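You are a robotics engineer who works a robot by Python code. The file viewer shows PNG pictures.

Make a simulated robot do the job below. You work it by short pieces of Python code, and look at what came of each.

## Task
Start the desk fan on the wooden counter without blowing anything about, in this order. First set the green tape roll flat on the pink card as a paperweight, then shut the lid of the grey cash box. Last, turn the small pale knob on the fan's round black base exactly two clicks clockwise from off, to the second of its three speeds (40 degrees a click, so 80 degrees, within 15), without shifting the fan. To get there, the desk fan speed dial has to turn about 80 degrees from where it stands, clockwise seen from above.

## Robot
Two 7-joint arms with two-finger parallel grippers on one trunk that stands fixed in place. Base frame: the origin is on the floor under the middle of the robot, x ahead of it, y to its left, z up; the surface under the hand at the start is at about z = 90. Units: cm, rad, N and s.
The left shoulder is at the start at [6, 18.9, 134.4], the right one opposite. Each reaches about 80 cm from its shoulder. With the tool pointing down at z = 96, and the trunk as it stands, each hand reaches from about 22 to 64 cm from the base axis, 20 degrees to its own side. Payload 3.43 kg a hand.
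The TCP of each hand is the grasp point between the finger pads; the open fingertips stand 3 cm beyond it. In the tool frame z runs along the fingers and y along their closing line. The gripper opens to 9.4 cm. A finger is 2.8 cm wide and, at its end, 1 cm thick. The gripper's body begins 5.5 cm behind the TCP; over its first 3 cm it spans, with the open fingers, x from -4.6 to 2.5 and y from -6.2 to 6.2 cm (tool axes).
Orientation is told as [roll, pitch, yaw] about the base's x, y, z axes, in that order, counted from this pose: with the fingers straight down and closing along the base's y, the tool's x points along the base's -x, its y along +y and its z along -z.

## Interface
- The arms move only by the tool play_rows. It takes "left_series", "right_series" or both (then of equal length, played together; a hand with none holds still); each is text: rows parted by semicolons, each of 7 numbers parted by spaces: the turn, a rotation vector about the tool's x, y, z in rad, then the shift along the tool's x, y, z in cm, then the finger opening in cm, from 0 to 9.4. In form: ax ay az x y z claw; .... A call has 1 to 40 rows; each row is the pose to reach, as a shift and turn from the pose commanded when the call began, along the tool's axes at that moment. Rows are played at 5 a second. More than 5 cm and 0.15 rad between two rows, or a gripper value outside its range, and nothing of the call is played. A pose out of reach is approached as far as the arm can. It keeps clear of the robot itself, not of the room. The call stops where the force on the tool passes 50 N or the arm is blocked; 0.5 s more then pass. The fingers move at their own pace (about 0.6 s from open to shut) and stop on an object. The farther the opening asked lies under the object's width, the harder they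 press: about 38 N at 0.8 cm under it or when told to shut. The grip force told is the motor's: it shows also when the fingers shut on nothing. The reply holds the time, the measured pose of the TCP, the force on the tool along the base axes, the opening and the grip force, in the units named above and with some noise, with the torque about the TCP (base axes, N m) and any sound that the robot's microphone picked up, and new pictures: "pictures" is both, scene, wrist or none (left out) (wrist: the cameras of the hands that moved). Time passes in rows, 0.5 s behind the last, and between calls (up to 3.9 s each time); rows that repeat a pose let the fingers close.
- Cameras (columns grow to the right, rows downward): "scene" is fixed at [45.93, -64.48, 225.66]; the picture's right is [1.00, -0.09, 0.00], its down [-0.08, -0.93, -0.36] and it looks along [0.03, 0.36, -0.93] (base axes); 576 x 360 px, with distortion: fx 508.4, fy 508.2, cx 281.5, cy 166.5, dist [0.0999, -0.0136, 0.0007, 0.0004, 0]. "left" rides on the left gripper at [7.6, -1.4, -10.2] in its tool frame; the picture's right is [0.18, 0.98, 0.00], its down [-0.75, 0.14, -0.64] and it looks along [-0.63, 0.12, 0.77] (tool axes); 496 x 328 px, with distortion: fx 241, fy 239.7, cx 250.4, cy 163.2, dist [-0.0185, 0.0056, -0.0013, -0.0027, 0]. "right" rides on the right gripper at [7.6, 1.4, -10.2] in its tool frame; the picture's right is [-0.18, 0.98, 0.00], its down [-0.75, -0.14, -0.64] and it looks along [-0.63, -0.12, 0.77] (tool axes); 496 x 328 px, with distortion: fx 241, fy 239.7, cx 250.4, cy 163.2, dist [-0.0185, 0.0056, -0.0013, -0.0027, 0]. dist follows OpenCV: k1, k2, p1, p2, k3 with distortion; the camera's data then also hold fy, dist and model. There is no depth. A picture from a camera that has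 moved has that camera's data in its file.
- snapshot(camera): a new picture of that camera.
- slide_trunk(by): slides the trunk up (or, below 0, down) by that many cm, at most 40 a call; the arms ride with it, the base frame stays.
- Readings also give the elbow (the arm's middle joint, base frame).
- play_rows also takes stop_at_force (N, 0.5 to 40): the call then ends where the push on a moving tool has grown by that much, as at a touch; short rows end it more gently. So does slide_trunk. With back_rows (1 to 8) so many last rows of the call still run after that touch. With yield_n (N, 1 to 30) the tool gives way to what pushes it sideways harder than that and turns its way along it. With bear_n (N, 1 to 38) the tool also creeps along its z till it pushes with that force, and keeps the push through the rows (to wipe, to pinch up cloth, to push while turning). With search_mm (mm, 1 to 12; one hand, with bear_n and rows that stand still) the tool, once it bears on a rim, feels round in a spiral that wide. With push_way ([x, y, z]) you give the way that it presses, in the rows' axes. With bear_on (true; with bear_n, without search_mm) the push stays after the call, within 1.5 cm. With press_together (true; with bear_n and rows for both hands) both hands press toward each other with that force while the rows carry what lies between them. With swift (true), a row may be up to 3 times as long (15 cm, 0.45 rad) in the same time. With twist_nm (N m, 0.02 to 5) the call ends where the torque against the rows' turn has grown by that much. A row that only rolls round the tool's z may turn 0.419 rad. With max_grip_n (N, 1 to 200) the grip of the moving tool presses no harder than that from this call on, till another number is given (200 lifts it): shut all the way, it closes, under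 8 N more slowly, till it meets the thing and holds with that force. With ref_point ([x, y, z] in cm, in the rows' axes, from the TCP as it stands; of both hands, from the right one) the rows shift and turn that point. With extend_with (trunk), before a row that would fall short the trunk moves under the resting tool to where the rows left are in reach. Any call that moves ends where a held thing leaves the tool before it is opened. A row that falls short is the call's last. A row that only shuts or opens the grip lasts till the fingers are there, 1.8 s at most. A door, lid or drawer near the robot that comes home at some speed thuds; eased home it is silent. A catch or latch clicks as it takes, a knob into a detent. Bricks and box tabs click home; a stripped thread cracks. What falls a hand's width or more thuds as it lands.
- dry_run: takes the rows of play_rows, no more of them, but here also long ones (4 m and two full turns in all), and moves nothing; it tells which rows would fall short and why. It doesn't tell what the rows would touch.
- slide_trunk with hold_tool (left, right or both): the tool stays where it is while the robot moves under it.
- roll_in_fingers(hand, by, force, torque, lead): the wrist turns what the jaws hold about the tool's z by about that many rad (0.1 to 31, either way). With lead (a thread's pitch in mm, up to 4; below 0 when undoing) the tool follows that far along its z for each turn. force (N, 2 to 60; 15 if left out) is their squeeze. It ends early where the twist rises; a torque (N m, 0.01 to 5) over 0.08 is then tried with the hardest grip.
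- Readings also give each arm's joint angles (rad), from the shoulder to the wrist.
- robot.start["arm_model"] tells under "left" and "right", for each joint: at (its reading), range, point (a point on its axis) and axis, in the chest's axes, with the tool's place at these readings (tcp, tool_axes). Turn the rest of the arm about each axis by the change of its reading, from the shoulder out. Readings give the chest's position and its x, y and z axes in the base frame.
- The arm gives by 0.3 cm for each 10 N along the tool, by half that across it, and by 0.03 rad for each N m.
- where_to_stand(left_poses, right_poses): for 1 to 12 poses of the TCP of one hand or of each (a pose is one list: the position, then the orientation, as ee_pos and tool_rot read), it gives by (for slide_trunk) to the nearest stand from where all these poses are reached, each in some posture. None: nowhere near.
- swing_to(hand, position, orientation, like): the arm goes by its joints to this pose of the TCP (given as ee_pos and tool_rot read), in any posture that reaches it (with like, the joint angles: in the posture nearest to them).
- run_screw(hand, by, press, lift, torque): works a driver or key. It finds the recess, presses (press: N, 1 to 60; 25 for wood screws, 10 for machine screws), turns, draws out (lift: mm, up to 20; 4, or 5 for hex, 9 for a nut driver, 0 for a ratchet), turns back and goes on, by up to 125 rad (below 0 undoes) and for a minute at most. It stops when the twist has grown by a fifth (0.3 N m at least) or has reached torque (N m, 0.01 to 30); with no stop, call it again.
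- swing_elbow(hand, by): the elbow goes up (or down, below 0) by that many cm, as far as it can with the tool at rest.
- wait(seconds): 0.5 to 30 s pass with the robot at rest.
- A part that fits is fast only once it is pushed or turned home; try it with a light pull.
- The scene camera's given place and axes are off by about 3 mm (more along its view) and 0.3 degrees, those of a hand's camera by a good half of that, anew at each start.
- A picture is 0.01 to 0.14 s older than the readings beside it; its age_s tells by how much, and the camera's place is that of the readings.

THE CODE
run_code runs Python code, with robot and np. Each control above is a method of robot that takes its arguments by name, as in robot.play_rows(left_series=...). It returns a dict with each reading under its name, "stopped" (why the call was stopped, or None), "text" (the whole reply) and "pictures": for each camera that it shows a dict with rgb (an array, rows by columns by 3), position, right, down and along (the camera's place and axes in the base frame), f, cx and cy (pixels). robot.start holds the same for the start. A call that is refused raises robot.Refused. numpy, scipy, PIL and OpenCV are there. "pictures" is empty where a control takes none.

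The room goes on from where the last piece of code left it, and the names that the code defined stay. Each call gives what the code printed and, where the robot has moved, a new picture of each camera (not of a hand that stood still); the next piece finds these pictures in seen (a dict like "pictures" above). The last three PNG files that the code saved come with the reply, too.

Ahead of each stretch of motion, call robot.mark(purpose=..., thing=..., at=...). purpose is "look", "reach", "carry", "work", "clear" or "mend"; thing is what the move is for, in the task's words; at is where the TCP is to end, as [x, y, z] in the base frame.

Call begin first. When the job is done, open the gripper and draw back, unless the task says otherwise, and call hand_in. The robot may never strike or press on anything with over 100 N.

Request:
begin()

```text
The code runs in /workdir/runs/start0.
time_s: 0.0
left_ee_pos: [32.94, 12.09, 132.14]
left_tool_rot: [0.001, 0.001, 0.0]
left_contact_force: [0.5, 0.3, 0.1]
left_wrist_torque: [-0.02, 0.04, 0.01]
left_grip_width: 9.38
left_grasp_force: 0.0
left_joint angles: [-0.25, 0.045, -0.061, 2.231, 0.0, 0.927, 0.25]
left_elbow: [9.6, 18.09, 165.99]
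right_ee_pos: [37.45, -17.43, 128.89]
right_tool_rot: [0.001, -0.001, 0.0]
right_contact_force: [-0.4, 0.1, 0.6]
right_wrist_torque: [-0.01, 0.02, -0.03]
right_grip_width: 9.42
right_grasp_force: 0.1
right_joint angles: [-0.049, 0.155, 0.042, 2.103, 0.0, 0.841, 0.049]
right_elbow: [14.82, -18.54, 165.15]
trunk travel left (down, up): [-91.6, 7.4]
chest position: [0.08, 0.08, 134.27]
chest axes: [[1.0, 0.0, -0.0009], [0.0, 1.0, 0.0001], [0.0009, -0.0001, 1.0]]
at 0 s; pictures: scene, right, left
```

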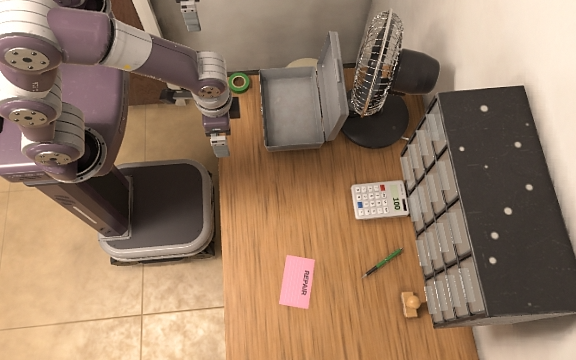

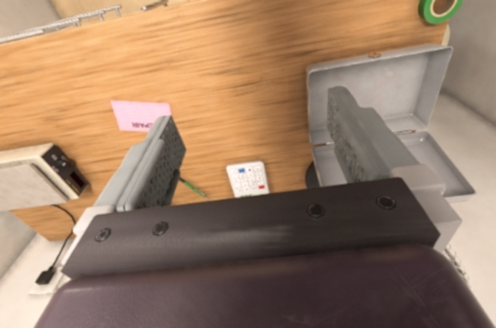

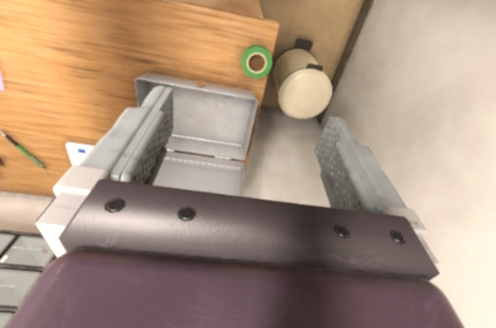

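```python
import numpy as np, cv2
from PIL import Image
S=robot.start
print(S.keys())
for k,v in S['pictures'].items():
    print(k,{a:(b if a!='rgb' else b.shape) for a,b in v.items()})
print(S['arm_model'])
def crop(p,box,s,name):
    im=Image.fromarray(np.asarray(p['rgb']).astype(np.uint8)).crop(box)
    im=im.resize((im.width*s,im.height*s),Image.BICUBIC); im.save(name)
crop(S['pictures']['scene'],(200,0,460,180),5,'a.png')
crop(S['pictures']['left'],(0,0,496,328),3,'b.png')
crop(S['pictures']['right'],(0,0,496,328),3,'c.png')
```

```text
dict_keys(['stopped', 'text', 'time_s', 'left_ee_pos', 'left_tool_rot', 'left_contact_force', 'left_wrist_torque', 'left_grip_width', 'left_grasp_force', 'left_joint angles', 'left_elbow', 'right_ee_pos', 'right_tool_rot', 'right_contact_force', 'right_wrist_torque', 'right_grip_width', 'right_grasp_force', 'right_joint angles', 'right_elbow', 'trunk travel left (down, up)', 'chest position', 'chest axes', 'pictures', 'arm_model'])
scene {'position': array([ 45.93, -64.48, 225.66]), 'right': array([ 0.9961, -0.0883,  0.    ]), 'down': array([-0.0823, -0.929 , -0.3608]), 'along': array([ 0.0318,  0.3594, -0.9326]), 'f': 508.4, 'cx': 281.5, 'cy': 166.5, 'fy': 508.2, 'dist': array([ 0.0999, -0.0136,  0.0007,  0.0004,  0.    ]), 'model': 'radial', 'age_s': 0.105, 'rgb': (360, 576, 3)}
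right {'position': array([ 29.94, -16.01, 139.14]), 'right': array([ 1.853e-01,  9.826e-01, -5.000e-04]), 'down': array([ 0.7544, -0.1419,  0.6409]), 'along': array([ 0.6297, -0.1192, -0.7676]), 'f': 241.0, 'cx': 250.4, 'cy': 163.2, 'fy': 239.7, 'dist': array([-0.0185,  0.0056, -0.0013, -0.0027,  0.    ]), 'model': 'radial', 'age_s': 0.03, 'rgb': (328, 496, 3)}
left {'position': array([ 25.15,  10.72, 142.34]), 'right': array([-0.1842,  0.9829,  0.0012]), 'down': array([0.7552, 0.1408, 0.6401]), 'along': array([ 0.629 ,  0.1188, -0.7683]), 'f': 241.0, 'cx': 250.4, 'cy': 163.2, 'fy': 239.7, 'dist': array([-0.0185,  0.0056, -0.0013, -0.0027,  0.    ]), 'model': 'radial', 'age_s': 0.049, 'rgb': (328, 496, 3)}
{'left': {'at': [-0.24923, 0.04538, -0.06126, 2.2314, -0.00017, 0.92625, 0.24923], 'range': [[-2.25147, 2.25147], [-0.31416, 2.70526], [-0.45379, 1.65806], [0.03491, 2.56563], [-2.86234, 2.86234], [-2.00713, 0.95993], [-3.00197, 3.00197]], 'point': [[5.89, 18.9, -9.96], [5.88, 18.9, 0.04], [6.57, 18.72, 15.9], [9.67, 17.93, 31.84], [18.39, 15.71, 29.41], [32.65, 12.08, 18.37], [32.66, 12.08, 11.37]], 'axis': [[-0.0009, 0.0001, 1.0], [0.2466, 0.9691, 0.0001], [0.2466, 0.9691, 0.0001], [0.2466, 0.9691, 0.0001], [-0.7752, 0.1972, 0.6002], [0.2466, 0.9691, 0.0002], [-0.0008, 0.0, 1.0]], 'slides': [False, False, False, False, False, False, False], 'tcp': [32.67, 12.08, -2.13], 'tool_axes': [[-1.0, 0.0, -0.0008], [0.0, 1.0, 0.0], [0.0008, 0.0, -1.0]]}, 'right': {'at': [-0.04835, 0.15621, 0.04259, 2.10225, -0.00017, 0.84038, 0.04817], 'range': [[-2.25147, 2.25147], [-0.31416, 2.70526], [-0.45379, 1.65806], [0.03491, 2.56563], [-2.86234, 2.86234], [-2.00713, 0.95993], [-3.00197, 3.00197]], 'point': [[5.89, -18.87, -9.95], [5.88, -18.87, 0.05], [8.34, -18.75, 15.73], [14.85, -18.43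, 30.62], [23.6, -18.01, 27.43], [37.3, -17.35, 15.18], [37.31, -17.35, 8.18]], 'axis': [[0.0009, -0.0001, -1.0], [-0.0483, 0.9988, -0.0002], [-0.0483, 0.9988, -0.0002], [-0.0483, 0.9988, -0.0002], [0.7447, 0.0359, -0.6664], [-0.0483, 0.9988, -0.0002], [0.0009, -0.0002, -1.0]], 'slides': [False, False, False, False, False, False, False], 'tcp': [37.32, -17.35, -5.32], 'tool_axes': [[-1.0, -0.0001, -0.0009], [-0.0001, 1.0, -0.0002], [0.0009, -0.0002, -1.0]]}}
at 0 s; pictures: a.png, b.png, c.png
```

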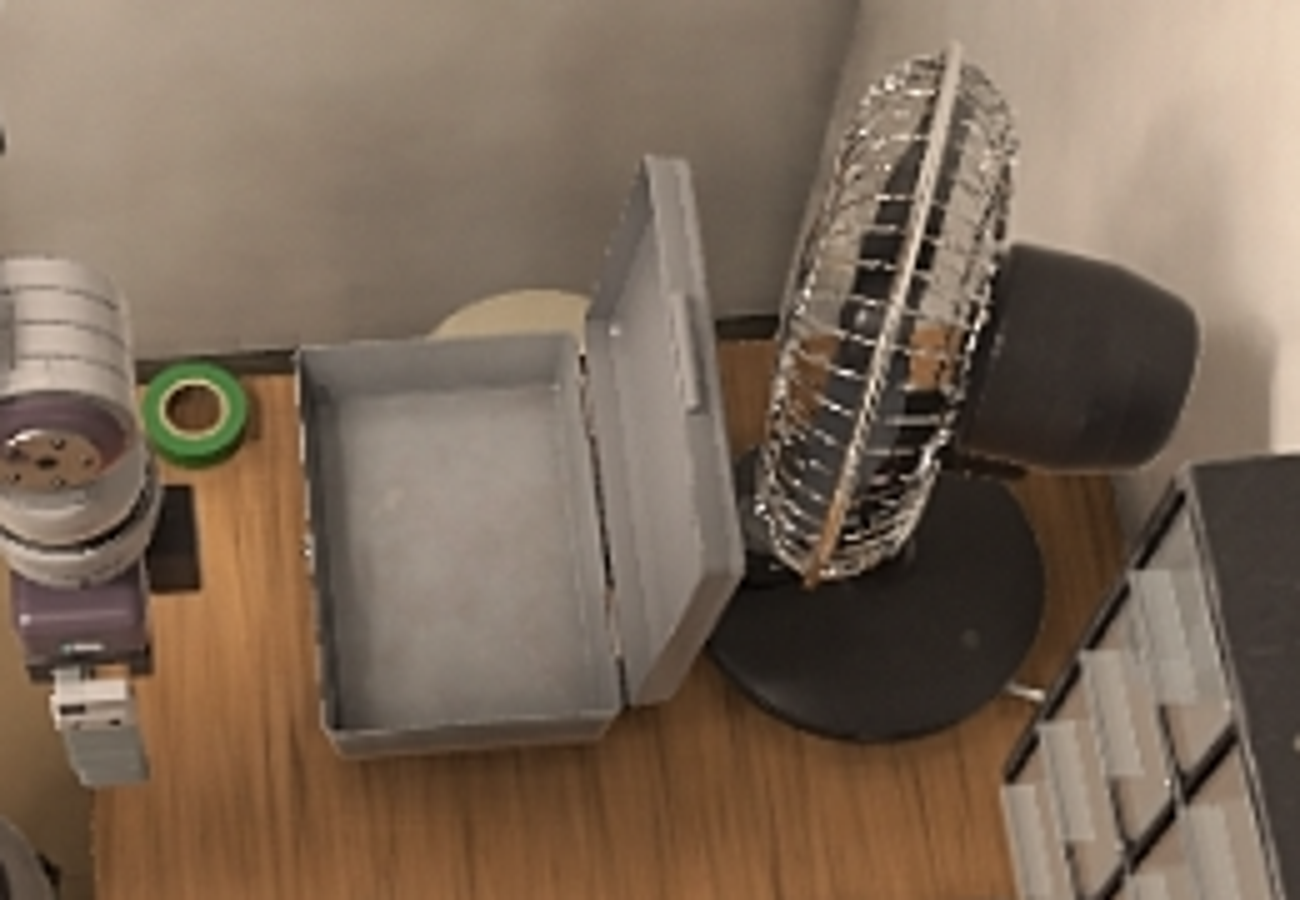

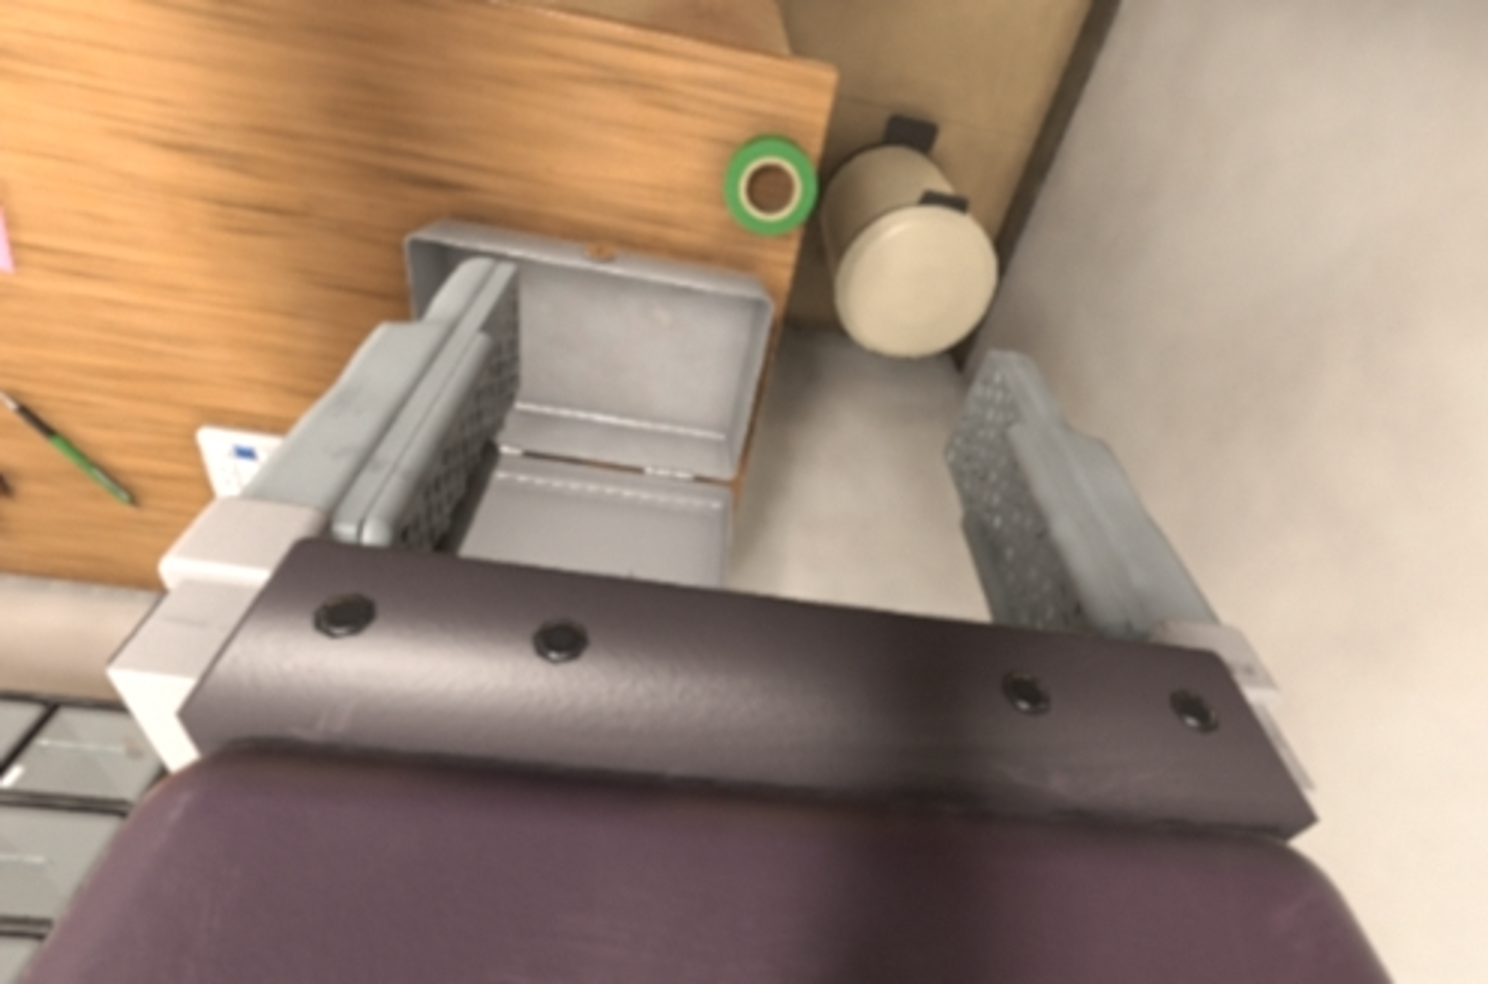

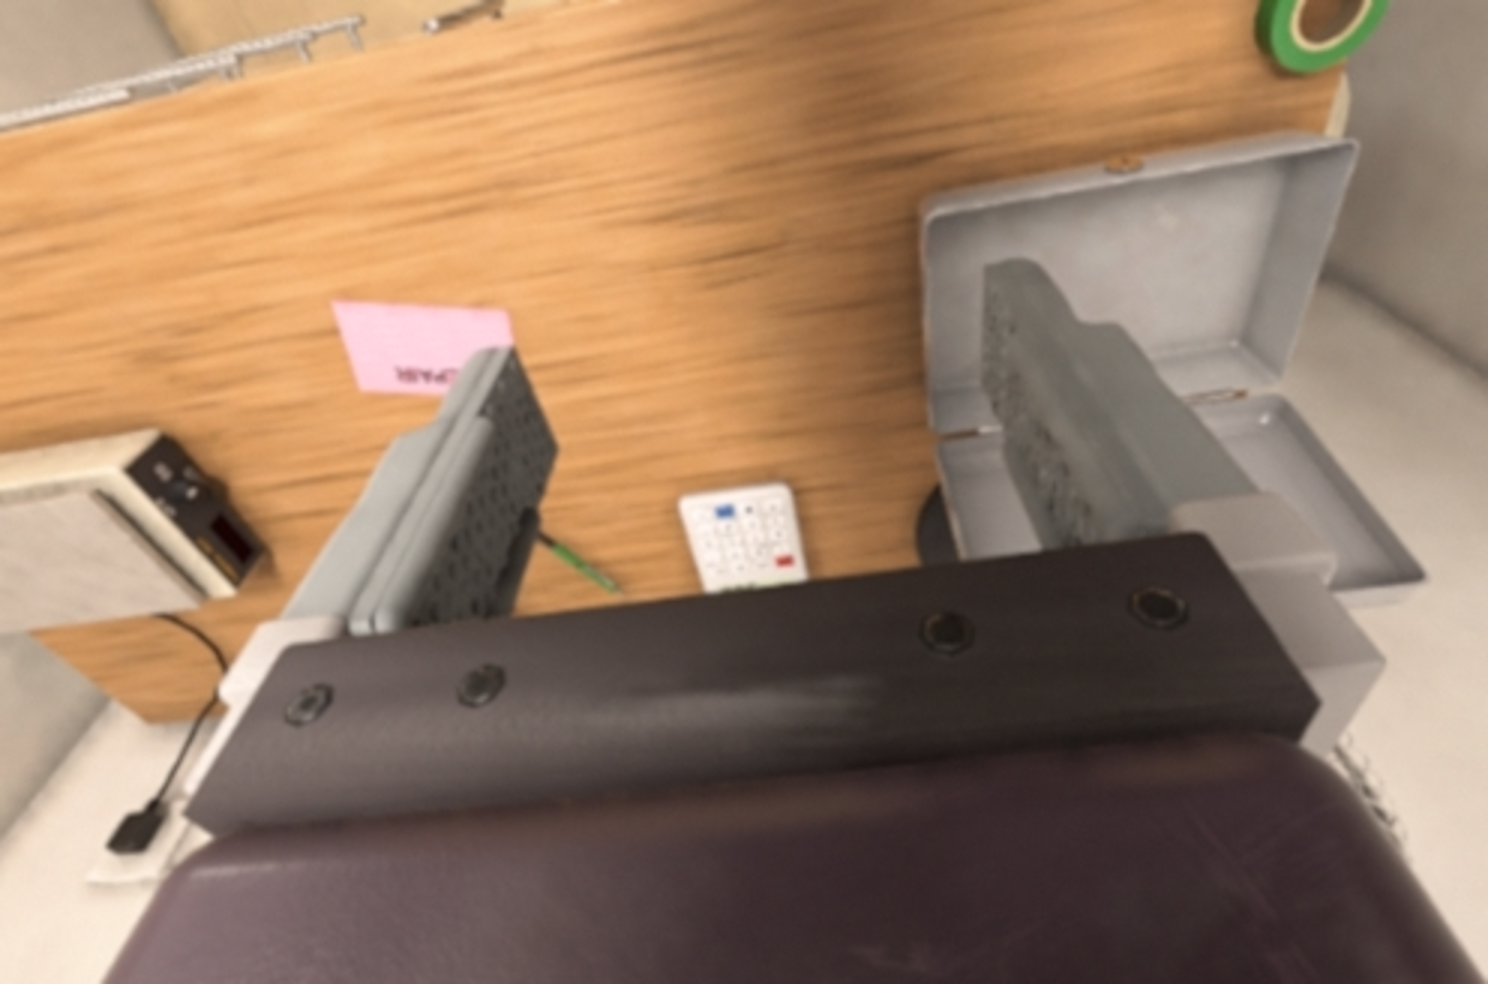

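```python
from scipy.spatial.transform import Rotation as Rot
def K(p): return np.array([[p['f'],0,p['cx']],[0,p['fy'],p['cy']],[0,0,1.]])
def Rc(p):
    R=np.stack([p['right'],p['down'],p['along']],1).astype(float)
    u,s,vt=np.linalg.svd(R); return u@vt
def ray(p,uv):
    n=cv2.undistortPoints(np.array([[uv]],float),K(p),np.array(p['dist'],float))[0,0]
    d=Rc(p)@np.array([n[0],n[1],1.]); return np.array(p['position'],float),d/np.linalg.norm(d)
def onz(p,uv,z):
    o,d=ray(p,uv); return o+d*(z-o[2])/d[2]
def proj(p,X):
    X=np.atleast_2d(np.array(X,float)); Y=(X-np.array(p['position']))@Rc(p)
    return cv2.projectPoints(Y,np.zeros(3),np.zeros(3),K(p),np.array(p['dist'],float))[0][:,0]
def tri(*obs):
    A=np.zeros((3,3));b=np.zeros(3);rs=[ray(p,uv) for p,uv in obs]
    for o,d in rs:
        M=np.eye(3)-np.outer(d,d);A+=M;b+=M@o
    X=np.linalg.solve(A,b)
    return X.round(2),[round(float(np.linalg.norm(np.cross(X-o,d))),2) for o,d in rs]
sc0,l0,r0=[S['pictures'][k] for k in('scene','left','right')]
def cs(x,y,x0=200,y0=0,s=5): return (x0+(x+.5)/s-.5,y0+(y+.5)/s-.5)
def c3(x,y): return cs(x,y,0,0,3)
np.set_printoptions(suppress=True,precision=3)
print('tape',tri((sc0,cs(194,408)),(l0,c3(770,188))))
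print('box FR',tri((sc0,cs(328,732)),(l0,c3(407,240)),(r0,c3(924,213))))
print('box FL',tri((sc0,cs(298,350)),(l0,c3(772,299)),(r0,c3(1356,143))))
print('box BL',tri((sc0,cs(578,334)),(l0,c3(737,477)),(r0,c3(1281,384))))
print('box BR',tri((sc0,cs(620,711)),(r0,c3(933,430))))
print('lid TL',tri((sc0,cs(646,157)),(r0,c3(1424,579))))
print('calc blue',tri((sc0,(360,205)),(l0,c3(245,452)),(r0,c3(725,511))))
print('pen end',tri((sc0,(402,250)),(l0,c3(133,502)),(r0,c3(620,591))))
print('card',tri((sc0,(279,303.5)),(r0,c3(332,301))),tri((sc0,(286.5,255)),(r0,c3(507,311))),tri((sc0,(307.5,308.5)),(r0,c3(362,392))))
crop(sc0,(250,170,450,330),6,'a.png')
crop(sc0,(320,70,430,160),12,'b.png')
```

```text
tape (array([39.89, 14.84, 92.96]), [0.21, 0.21])
box FR (array([46.39, -8.24, 95.69]), [0.32, 0.18, 0.47])
box FL (array([46.56, 16.22, 95.48]), [0.53, 0.3, 0.5])
box BL (array([63.22, 16.57, 94.8 ]), [0.27, 0.31, 0.36])
box BR (array([62.6 , -8.34, 95.6 ]), [0.31, 0.31])
lid TL (array([ 65.81,  16.14, 111.9 ]), [0.46, 0.46])
calc blue (array([ 70.85, -26.07,  91.46]), [0.15, 0.15, 0.13])
pen end (array([ 80.31, -38.95,  90.3 ]), [0.1, 0.2, 0.1])
card (array([ 46.62, -49.86,  90.65]), [0.05, 0.05]) (array([ 49.65, -37.74,  90.81]), [0.02, 0.02]) (array([ 53.85, -51.67,  90.86]), [0.17, 0.17])
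at 0 s; pictures: a.png, b.png
```

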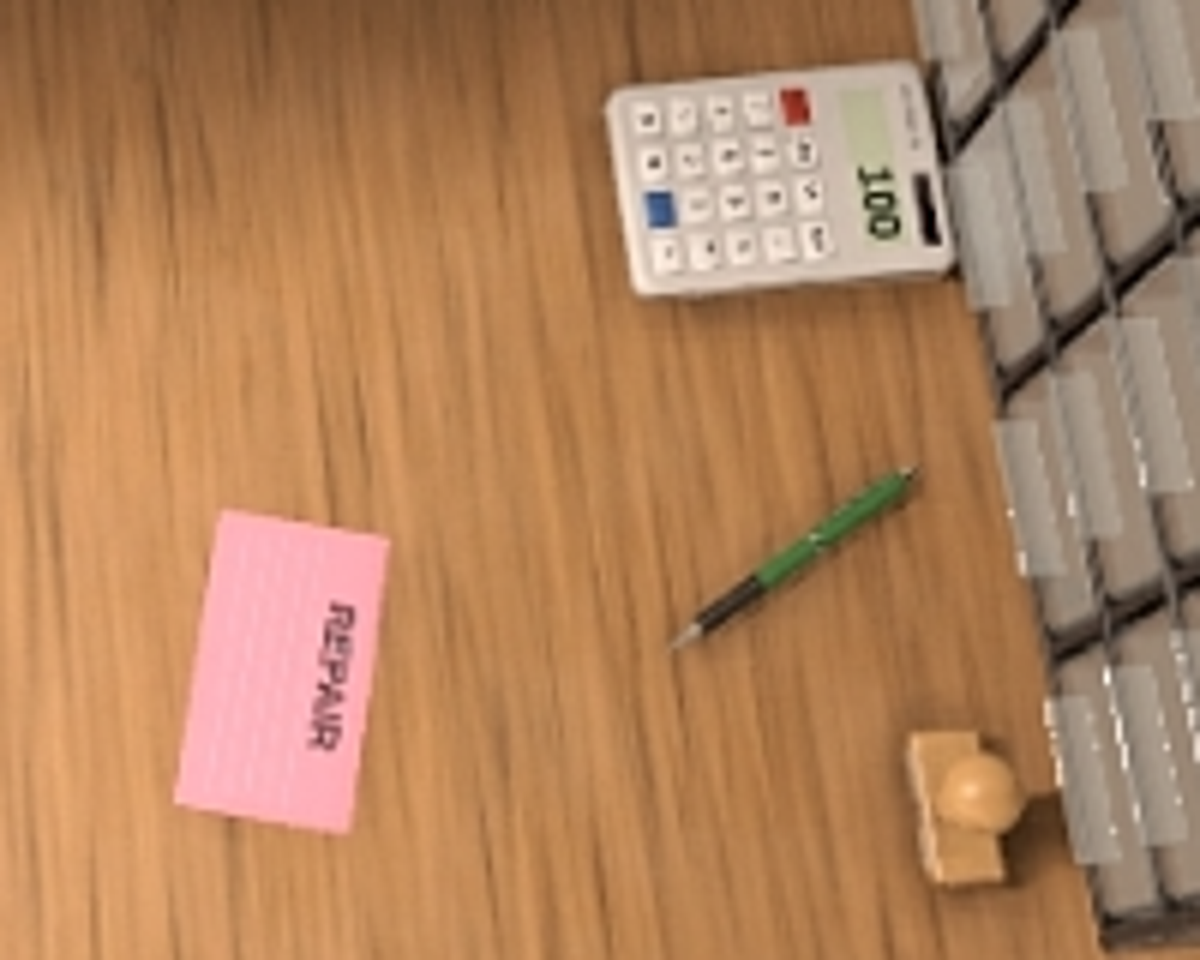

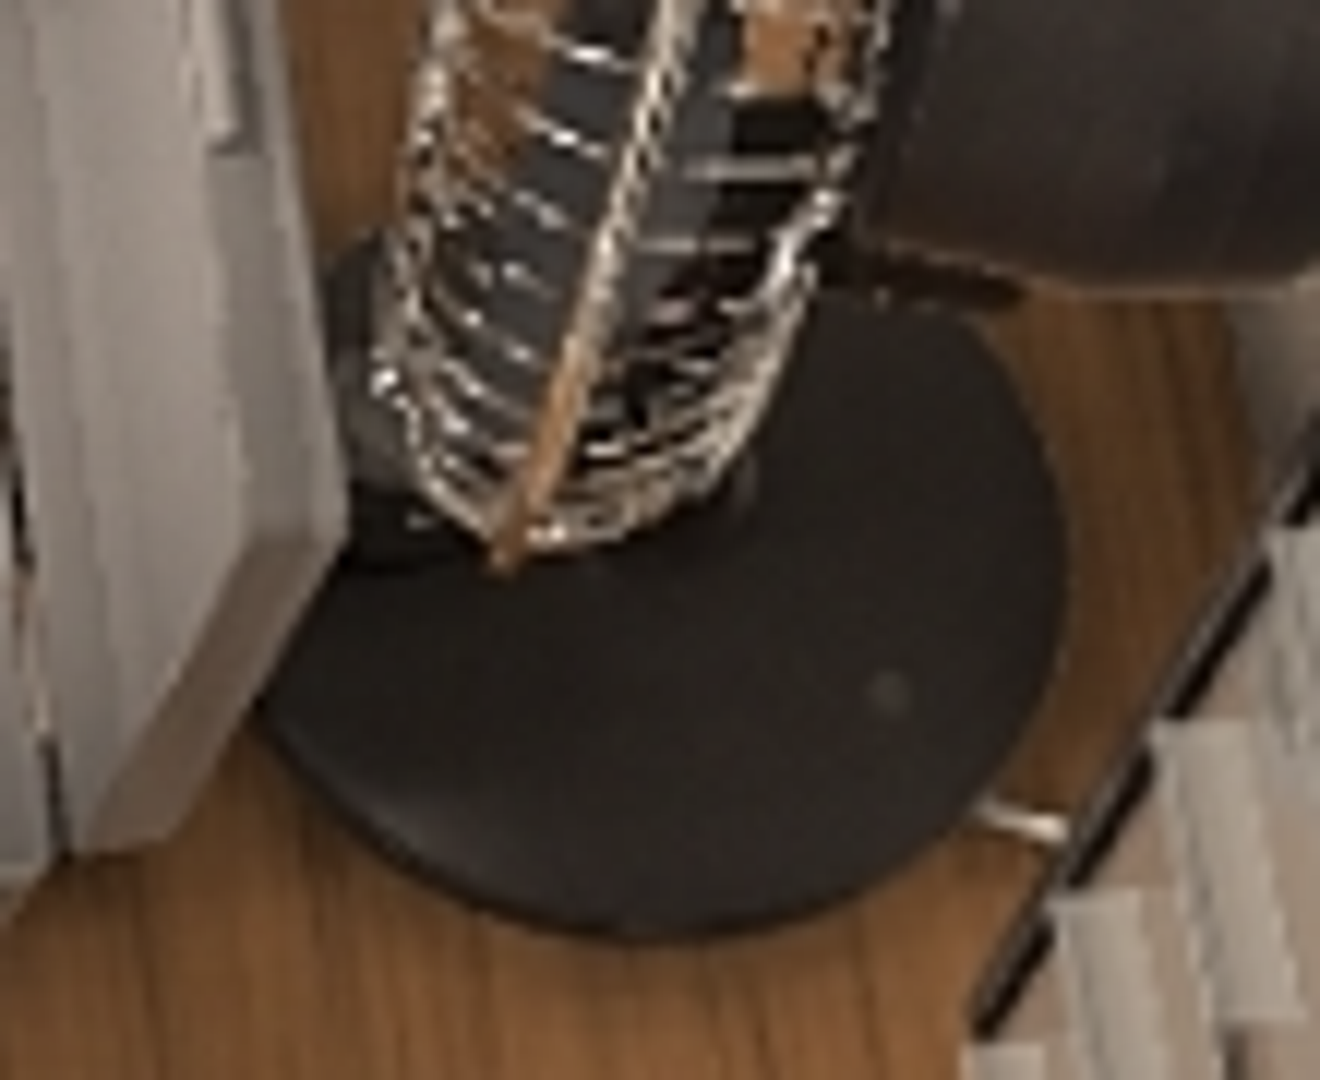

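```python
def avg(cam,n=6):
    ps=[robot.snapshot(camera=cam) for i in range(n)]
    ps=[p['pictures'][cam] if 'pictures' in p else p for p in ps]
    q=dict(ps[-1]); q['rgb']=np.mean([p['rgb'].astype(float) for p in ps],0)
    for k in('position','right','down','along'): q[k]=np.mean([p[k] for p in ps],0)
    return q
scA=avg('scene');lA=avg('left');rA=avg('right')
crop(scA,(220,62,260,102),20,'a.png')
crop(lA,(232,38,282,88),16,'b.png')
crop(rA,(405,0,475,50),12,'c.png')
for z in (90,90.5):
    print([onz(scA,cs(x,y,250,170,6),z) for x,y in[(222,509),(389,539),(349,833),(174,802)]])
print(robot.where_to_stand(right_poses=[[40,14.8,93.5,0,0,0],[51.7,-44.7,93.5,0,0,0]]))
print(robot.where_to_stand(right_poses=[[40,14.8,93.5,0,0,0.5],[51.7,-44.7,93.5,0,0,-0.3]]))
```

```text
[array([ 49.687, -37.433,  90.   ]), array([ 56.945, -39.401,  90.   ]), array([ 53.814, -51.652,  90.   ]), array([ 46.476, -49.738,  90.   ])]
[array([ 49.673, -37.533,  90.5  ]), array([ 56.904, -39.493,  90.5  ]), array([ 53.785, -51.699,  90.5  ]), array([ 46.474, -49.793,  90.5  ])]
{'stopped': None, 'text': 'by: None', 'by': None, 'pictures': {}}
{'stopped': None, 'text': 'by: None', 'by': None, 'pictures': {}}
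at 0 s; pictures: scene, a.png, b.png, c.png
```

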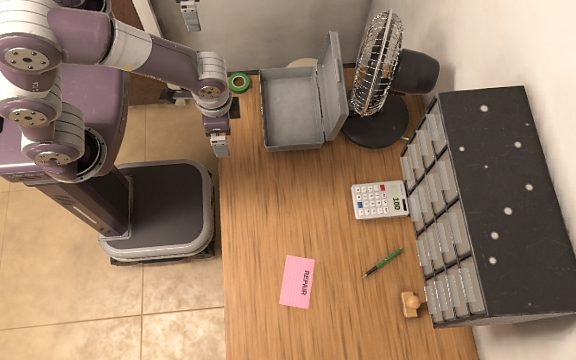

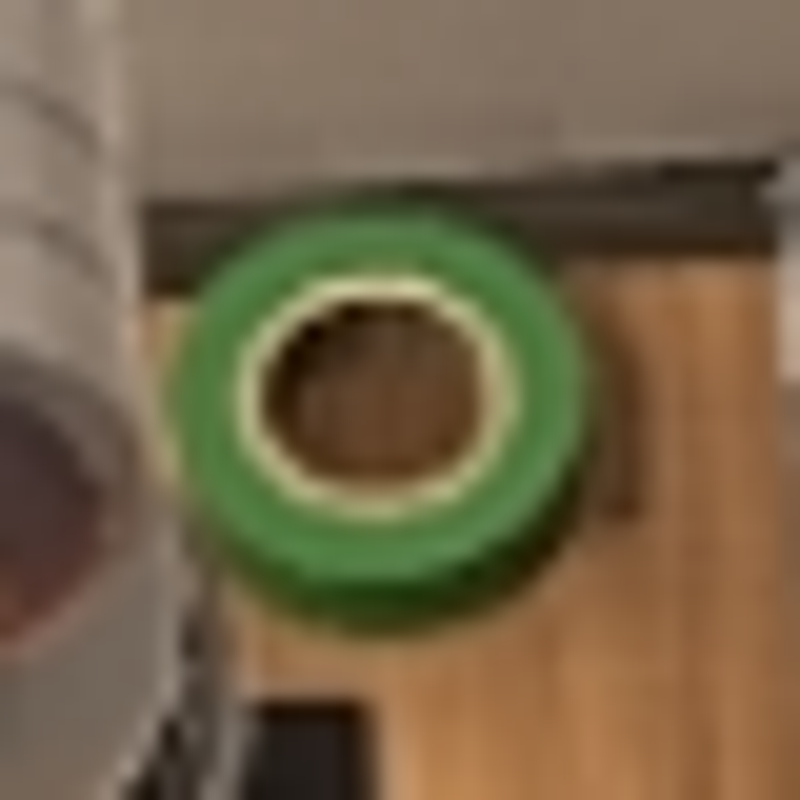

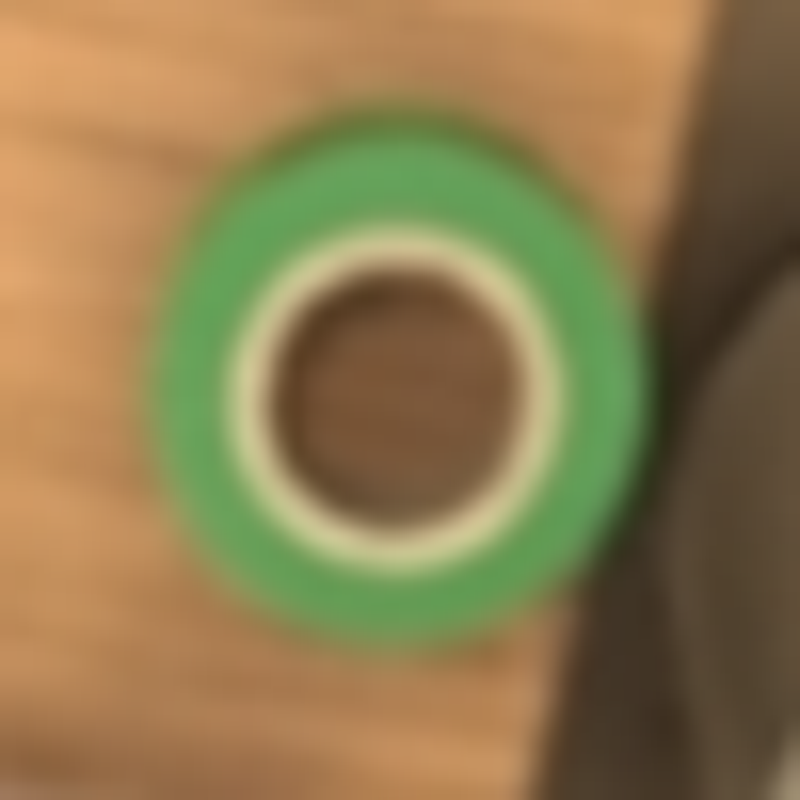

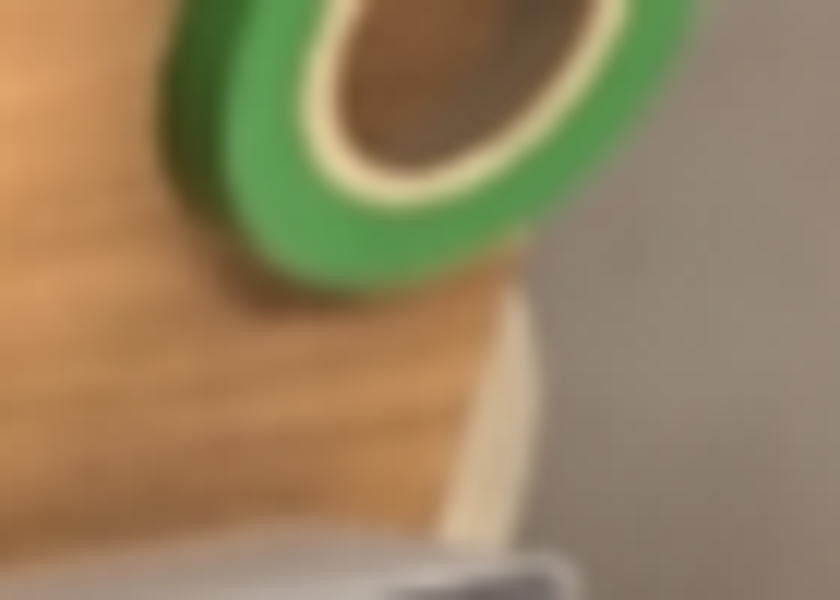

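```python
for z in (92,92.5):
    print(z,'scene',onz(scA,cs(378,396,220,62,20),z),'left',onz(lA,cs(394,398,232,38,16),z))
    print(' d', np.linalg.norm(onz(lA,cs(147,398,232,38,16),z)-onz(lA,cs(652,398,232,38,16),z)),np.linalg.norm(onz(scA,cs(166,396,220,62,20),z)-onz(scA,cs(592,396,220,62,20),z)))
    print(' right', [onz(rA,cs(x,y,405,0,12),z) for x,y in [(222,130),(260,0),(360,293),(540,215),(700,0)]])
for h in('right','left'):
  for P in([40,14.8,93.5],[51.7,-44.7,93.5]):
    for yaw in(-1.0,-.5,0,.5,1.0):
        print(h,P,yaw,robot.where_to_stand(**{h+'_poses':[P+[0,0,yaw]]})['by'])
```

```text
92 scene [40.023 15.514 92.   ] left [40.012 14.771 92.   ]
 d 6.368374821601491 6.390020879079205
 right [array([41.016, 11.491, 92.   ]), array([39.491, 11.609, 92.   ]), array([43.52 , 14.011, 92.   ]), array([42.935, 16.281, 92.   ]), array([40.581, 17.606, 92.   ])]
92.5 scene [40.045 15.214 92.5  ] left [39.864 14.731 92.5  ]
 d 6.305121198025793 6.366116865615648
 right [array([40.898, 11.2  , 92.5  ]), array([39.39 , 11.316, 92.5  ]), array([43.376, 13.692, 92.5  ]), array([42.797, 15.938, 92.5  ]), array([40.468, 17.25 , 92.5  ])]
right [40, 14.8, 93.5] -1.0 None
right [40, 14.8, 93.5] -0.5 None
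right [40, 14.8, 93.5] 0 None
right [40, 14.8, 93.5] 0.5 None
right [40, 14.8, 93.5] 1.0 None
right [51.7, -44.7, 93.5] -1.0 -20.0
right [51.7, -44.7, 93.5] -0.5 -20.0
right [51.7, -44.7, 93.5] 0 -20.0
right [51.7, -44.7, 93.5] 0.5 -20.0
right [51.7, -44.7, 93.5] 1.0 -20.0
left [40, 14.8, 93.5] -1.0 0.0
left [40, 14.8, 93.5] -0.5 0.0
left [40, 14.8, 93.5] 0 0.0
left [40, 14.8, 93.5] 0.5 0.0
left [40, 14.8, 93.5] 1.0 0.0
left [51.7, -44.7, 93.5] -1.0 None
left [51.7, -44.7, 93.5] -0.5 None
left [51.7, -44.7, 93.5] 0 None
left [51.7, -44.7, 93.5] 0.5 None
left [51.7, -44.7, 93.5] 1.0 None
at 0 s; pictures: scene
```

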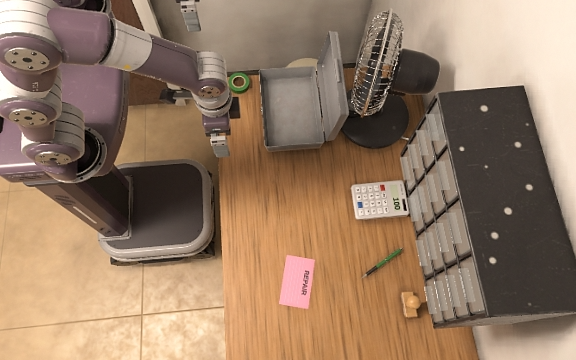

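```python
R0=np.diag([-1.,1,-1])
def Rtool(rpy): return Rot.from_euler('xyz',rpy).as_matrix()@R0
def rpy_of(R): return Rot.from_matrix(R@R0.T).as_euler('xyz')
cmd={h:(np.array(S[h+'_ee_pos'],float),Rtool([0,0,0])) for h in('left','right')}
def rows_txt(h,poses,base=None):
    p0,Rr=base or cmd[h]; out=[]
    for p,R,g in poses:
        rv=Rot.from_matrix(Rr.T@R).as_rotvec(); s=Rr.T@(np.array(p,float)-p0)
        out.append(' '.join('%.4f'%v for v in [*rv,*s,g]))
    return '; '.join(out)
def dry(h,poses): 
    try: return robot.dry_run(**{h+'_series':rows_txt(h,poses)})['text']
    except robot.Refused as e: return 'REF '+str(e)
print(dry('right',[([40,-5,105],Rtool([0,0,0]),9.4),([40,14.8,105],Rtool([0,0,0]),9.4),([40,14.8,93.5],Rtool([0,0,0]),9.4)]))
print(dry('left',[([40,14.8,93.5],Rtool([0,0,0]),9.4),([40,-15,100],Rtool([0,0,0]),9.4),([51.7,-44.7,93.5],Rtool([0,0,-.8]),9.4)]))
print(dry('right',[([51.7,-44.7,93.5],Rtool([0,0,0]),9.4)]))
for lp in([33,12,132],[30,25,132],[28,35,132]):
  for P in([40,14.8,93.5],[40,10,93.5],[40,5,93.5]):
    print(lp,P,robot.where_to_stand(left_poses=[lp+[0,0,0]],right_poses=[P+[0,0,0.5]])['by'])
```

```text
right hand would fall short: row 2, 3 (row 2: the arm would meet the other arm; short by 9.7 cm and 0.0 rad; no clear posture reaches the last pose from here; it does with the tool turned by [0.367, 0.367, 0.0] rad about the base axes; with extend_with the robot looks for a place from which the rows are in reach)
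left hand would fall short: row 2, 3 (row 2: the arm would meet the other arm; short by 5.8 cm and 0.0 rad; no clear posture reaches the last pose from here; with extend_with the robot looks for a place from which the rows are in reach)
every row is in reach
[33, 12, 132] [40, 14.8, 93.5] None
[33, 12, 132] [40, 10, 93.5] None
[33, 12, 132] [40, 5, 93.5] 0.0
[30, 25, 132] [40, 14.8, 93.5] None
[30, 25, 132] [40, 10, 93.5] None
[30, 25, 132] [40, 5, 93.5] 0.0
[28, 35, 132] [40, 14.8, 93.5] None
[28, 35, 132] [40, 10, 93.5] None
[28, 35, 132] [40, 5, 93.5] 0.0
at 0 s; pictures: scene
```

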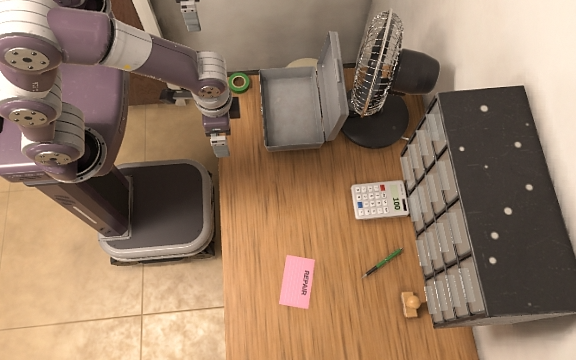

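```python
print('wall',[onz(lA,c3(*q),0) for q in[(1093,0),(1000,215),(950,355)]])
print('table edges',[onz(lA,c3(*q),90.2) for q in[(838,65),(560,12),(800,240),(735,520)]], onz(scA,cs(1120,560),90.2))
print('fan base',[onz(scA,cs(x,y,320,70,12),91.5) for x,y in[(255,700),(400,880),(660,945),(950,835),(1070,560),(980,320),(320,260)]])
def dry2(L,Rr):
    try: return robot.dry_run(left_series=rows_txt('left',L),right_series=rows_txt('right',Rr))['text']
    except robot.Refused as e: return 'REF '+str(e)
I=Rtool([0,0,0])
for lp in([33,20,132],[32,24,132],[31,28,132],[29,32,132]):
  for yaw in(0,.4):
    L=[(lp,I,9.4)]*5
    Rr=[([40,-5,112],Rtool([0,0,yaw/2]),9.4),([40,14.8,103],Rtool([0,0,yaw]),9.4),([40,14.8,93.5],Rtool([0,0,yaw]),9.4),([40,14.8,102],Rtool([0,0,yaw]),9.4),([51.7,-44.7,93.5],Rtool([0,0,0]),9.4)]
    print(lp,yaw,dry2(L,Rr))
```

```text
wall [array([27.567, 68.68 ,  0.   ]), array([63.688, 67.418,  0.   ]), array([94.911, 68.718,  0.   ])]
table edges [array([32.317, 17.681, 90.2  ]), array([32.704,  0.414, 90.2  ]), array([43.724, 17.825, 90.2  ]), array([71.82 , 17.829, 90.2  ])] [93.903  1.356 90.2  ]
fan base [array([68.755, -2.293, 91.5  ]), array([71.589, -7.332, 91.5  ]), array([77.497, -9.562, 91.5  ]), array([84.796, -7.342, 91.5  ]), array([88.902, -0.358, 91.5  ]), array([87.855,  6.375, 91.5  ]), array([71.91,  9.57, 91.5 ])]
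[33, 20, 132] 0 right hand would fall short: row 2 (row 2: the arm would meet the other arm; short by 1.1 cm and 0.0 rad; another posture of the arm reaches the last pose; with extend_with the robot looks for a place from which the rows are in reach)
[33, 20, 132] 0.4 right hand would fall short: row 2 (row 2: the arm would meet the other arm; short by 1.1 cm and 0.017 rad; another posture of the arm reaches the last pose; with extend_with the robot looks for a place from which the rows are in reach)
[32, 24, 132] 0 every row is in reach
[32, 24, 132] 0.4 every row is in reach
[31, 28, 132] 0 every row is in reach
[31, 28, 132] 0.4 every row is in reach
[29, 32, 132] 0 every row is in reach
[29, 32, 132] 0.4 every row is in reach
at 0 s; pictures: scene
```

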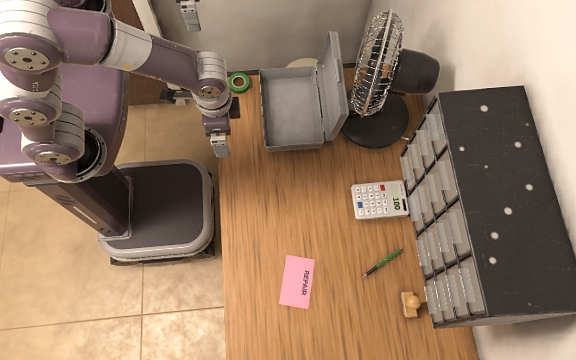

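```python
from scipy.interpolate import CubicSpline, PchipInterpolator
from scipy.spatial.transform import Slerp
grip={'left':9.4,'right':9.4}
def ease(n,a=.3):
    t=np.linspace(0,1,401); v=np.minimum(1,np.minimum(t,1-t)/a); v=np.sin(v*np.pi/2)+.03
    s=np.concatenate([[0],np.cumsum((v[1:]+v[:-1])/2)]); s/=s[-1]
    return np.interp(np.arange(1,n+1)/n,t,s)
def path(h,wps,n=None,v=3.5,w=.12,start=None):
    W=[start or (cmd[h][0],cmd[h][1],grip[h])]+[(np.array(p,float),R,g) for p,R,g in wps]
    d=[max(np.linalg.norm(b[0]-a[0])/v,Rot.from_matrix(a[1].T@b[1]).magnitude()/w,1e-3) for a,b in zip(W,W[1:])]
    T=np.concatenate([[0],np.cumsum(d)])
    n=n or max(2,int(np.ceil(T[-1]*1.3)))
    P=PchipInterpolator(T,np.array([x[0] for x in W])); Sl=Slerp(T,Rot.from_matrix([x[1] for x in W]))
    return [(P(t),Sl(t).as_matrix(),float(np.interp(t,T,[x[2] for x in W]))) for t in np.minimum(ease(n)*T[-1],T[-1])]
def play(left=None,right=None,show=True,**kw):
    a={}
    if left: a['left_series']=rows_txt('left',left)
    if right: a['right_series']=rows_txt('right',right)
    r=robot.play_rows(**a,**kw)
    for h,ps in(('left',left),('right',right)):
        if ps:
            if r['stopped']: cmd[h]=(np.array(r[h+'_ee_pos'],float),Rtool(r[h+'_tool_rot']))
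            else: cmd[h]=(np.array(ps[-1][0],float),ps[-1][1])
            grip[h]=ps[-1][2]
    if show: print(r['text'])
    global last; last=r
    return r
def Rlid(p): return Rot.from_euler('y',-np.radians(p)).as_matrix()@Rtool([0,0,-np.pi/2])
L=path('left',[([41,25,131],Rot.from_euler('y',-np.radians(12)).as_matrix()@Rtool([0,0,-.6]),8),([55,30,126],Rlid(25),6)],n=18)
Rr=path('right',[([38.8,-3,119],I,9.4),([39.9,14.8,101],I,9.4)],n=18)
t=dry2(L,Rr);print(t)
if 'every row' in t:
    robot.mark(purpose='reach',thing='green tape roll',at=[39.9,14.8,93.7])
    play(left=L,right=Rr)
```

```text
every row is in reach
time_s: 4.7
left_ee_pos: [54.92, 29.99, 125.95]
left_tool_rot: [0.434, 0.003, -1.57]
left_contact_force: [0.6, 0.1, -0.9]
left_wrist_torque: [0.0, 0.01, 0.01]
left_grip_width: 6.01
left_grasp_force: 0.1
left_joint angles: [0.267, 0.508, 0.033, 1.756, 0.262, 0.435, -2.053]
left_elbow: [24.22, 23.85, 160.12]
right_ee_pos: [39.87, 14.73, 101.09]
right_tool_rot: [0.001, 0.001, 0.0]
right_contact_force: [-0.1, -0.2, -0.1]
right_wrist_torque: [-0.01, 0.01, 0.04]
right_grip_width: 9.42
right_grasp_force: 0.1
right_joint angles: [-0.782, 1.114, 0.15, 1.326, 0.0, 0.552, 0.782]
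right_elbow: [27.69, 2.44, 142.62]
left joints allow a turn about the tool's z of: [0.873, -5.061]
right joints allow a turn about the tool's z of: [2.094, -3.665]
trunk travel left (down, up): [-91.6, 7.4]
chest position: [0.18, 0.19, 134.39]
chest axes: [[1.0, 0.0, -0.0018], [0.0, 1.0, -0.0014], [0.0018, 0.0014, 1.0]]
at 5 s; pictures: scene, right, left
```

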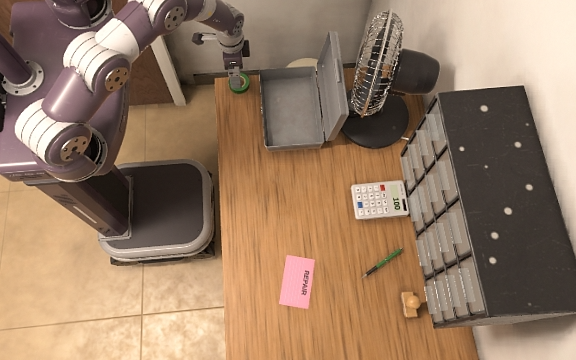

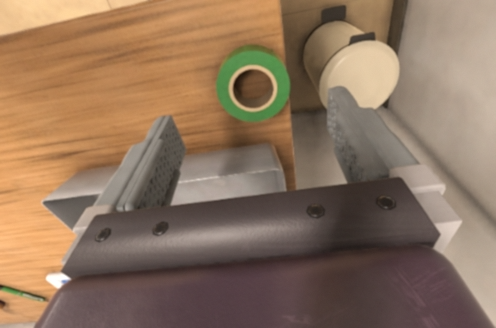

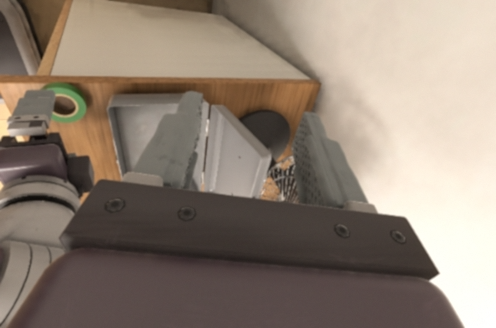

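```python
rB=avg('right');lB=avg('left')
crop(rB,(205,35,305,135),8,'a.png')
crop(lB,(30,60,330,220),5,'b.png')
crop(rB,(0,0,496,328),3,'c.png')
def core_pts(p,c,rad):
    im=np.asarray(p['rgb'],float); from scipy.ndimage import map_coordinates as mc
    f=im[...,0]+im[...,1]; out=[]
    for a in np.linspace(0,2*np.pi,36,endpoint=False):
        r=np.linspace(.6*rad,1.35*rad,80); x=c[0]+r*np.cos(a);y=c[1]+r*np.sin(a)
        v=mc(f,[y,x],order=3); k=np.argmax(v); out.append((x[k],y[k]))
    return out
obs=[(rB,core_pts(rB,(253,87),22)),(lA,core_pts(lA,(256.1,62.4),9.5)),(scA,core_pts(scA,(238.4,81.3),6))]
for z in(91.5,92,92.5,93):
    o=[]
    for p,pts in obs:
        X=np.array([onz(p,q,z) for q in pts])[:,:2]
        s=np.linalg.lstsq(np.c_[2*X,np.ones(len(X))],(X**2).sum(1),rcond=None)[0]
        o.append(np.array([s[0],s[1],np.sqrt(s[2]+s[0]**2+s[1]**2)]))
    print(z,o)
```

```text
91.5 [array([40.494, 14.711,  1.911]), array([40.205, 14.829,  1.901]), array([39.949, 15.833,  1.91 ])]
92 [array([40.286, 14.745,  1.863]), array([40.057, 14.789,  1.882]), array([39.971, 15.534,  1.902])]
92.5 [array([40.078, 14.779,  1.815]), array([39.909, 14.749,  1.863]), array([39.993, 15.235,  1.895])]
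93 [array([39.87 , 14.813,  1.767]), array([39.761, 14.708,  1.845]), array([40.016, 14.935,  1.888])]
at 5 s; pictures: a.png, b.png, c.png
```

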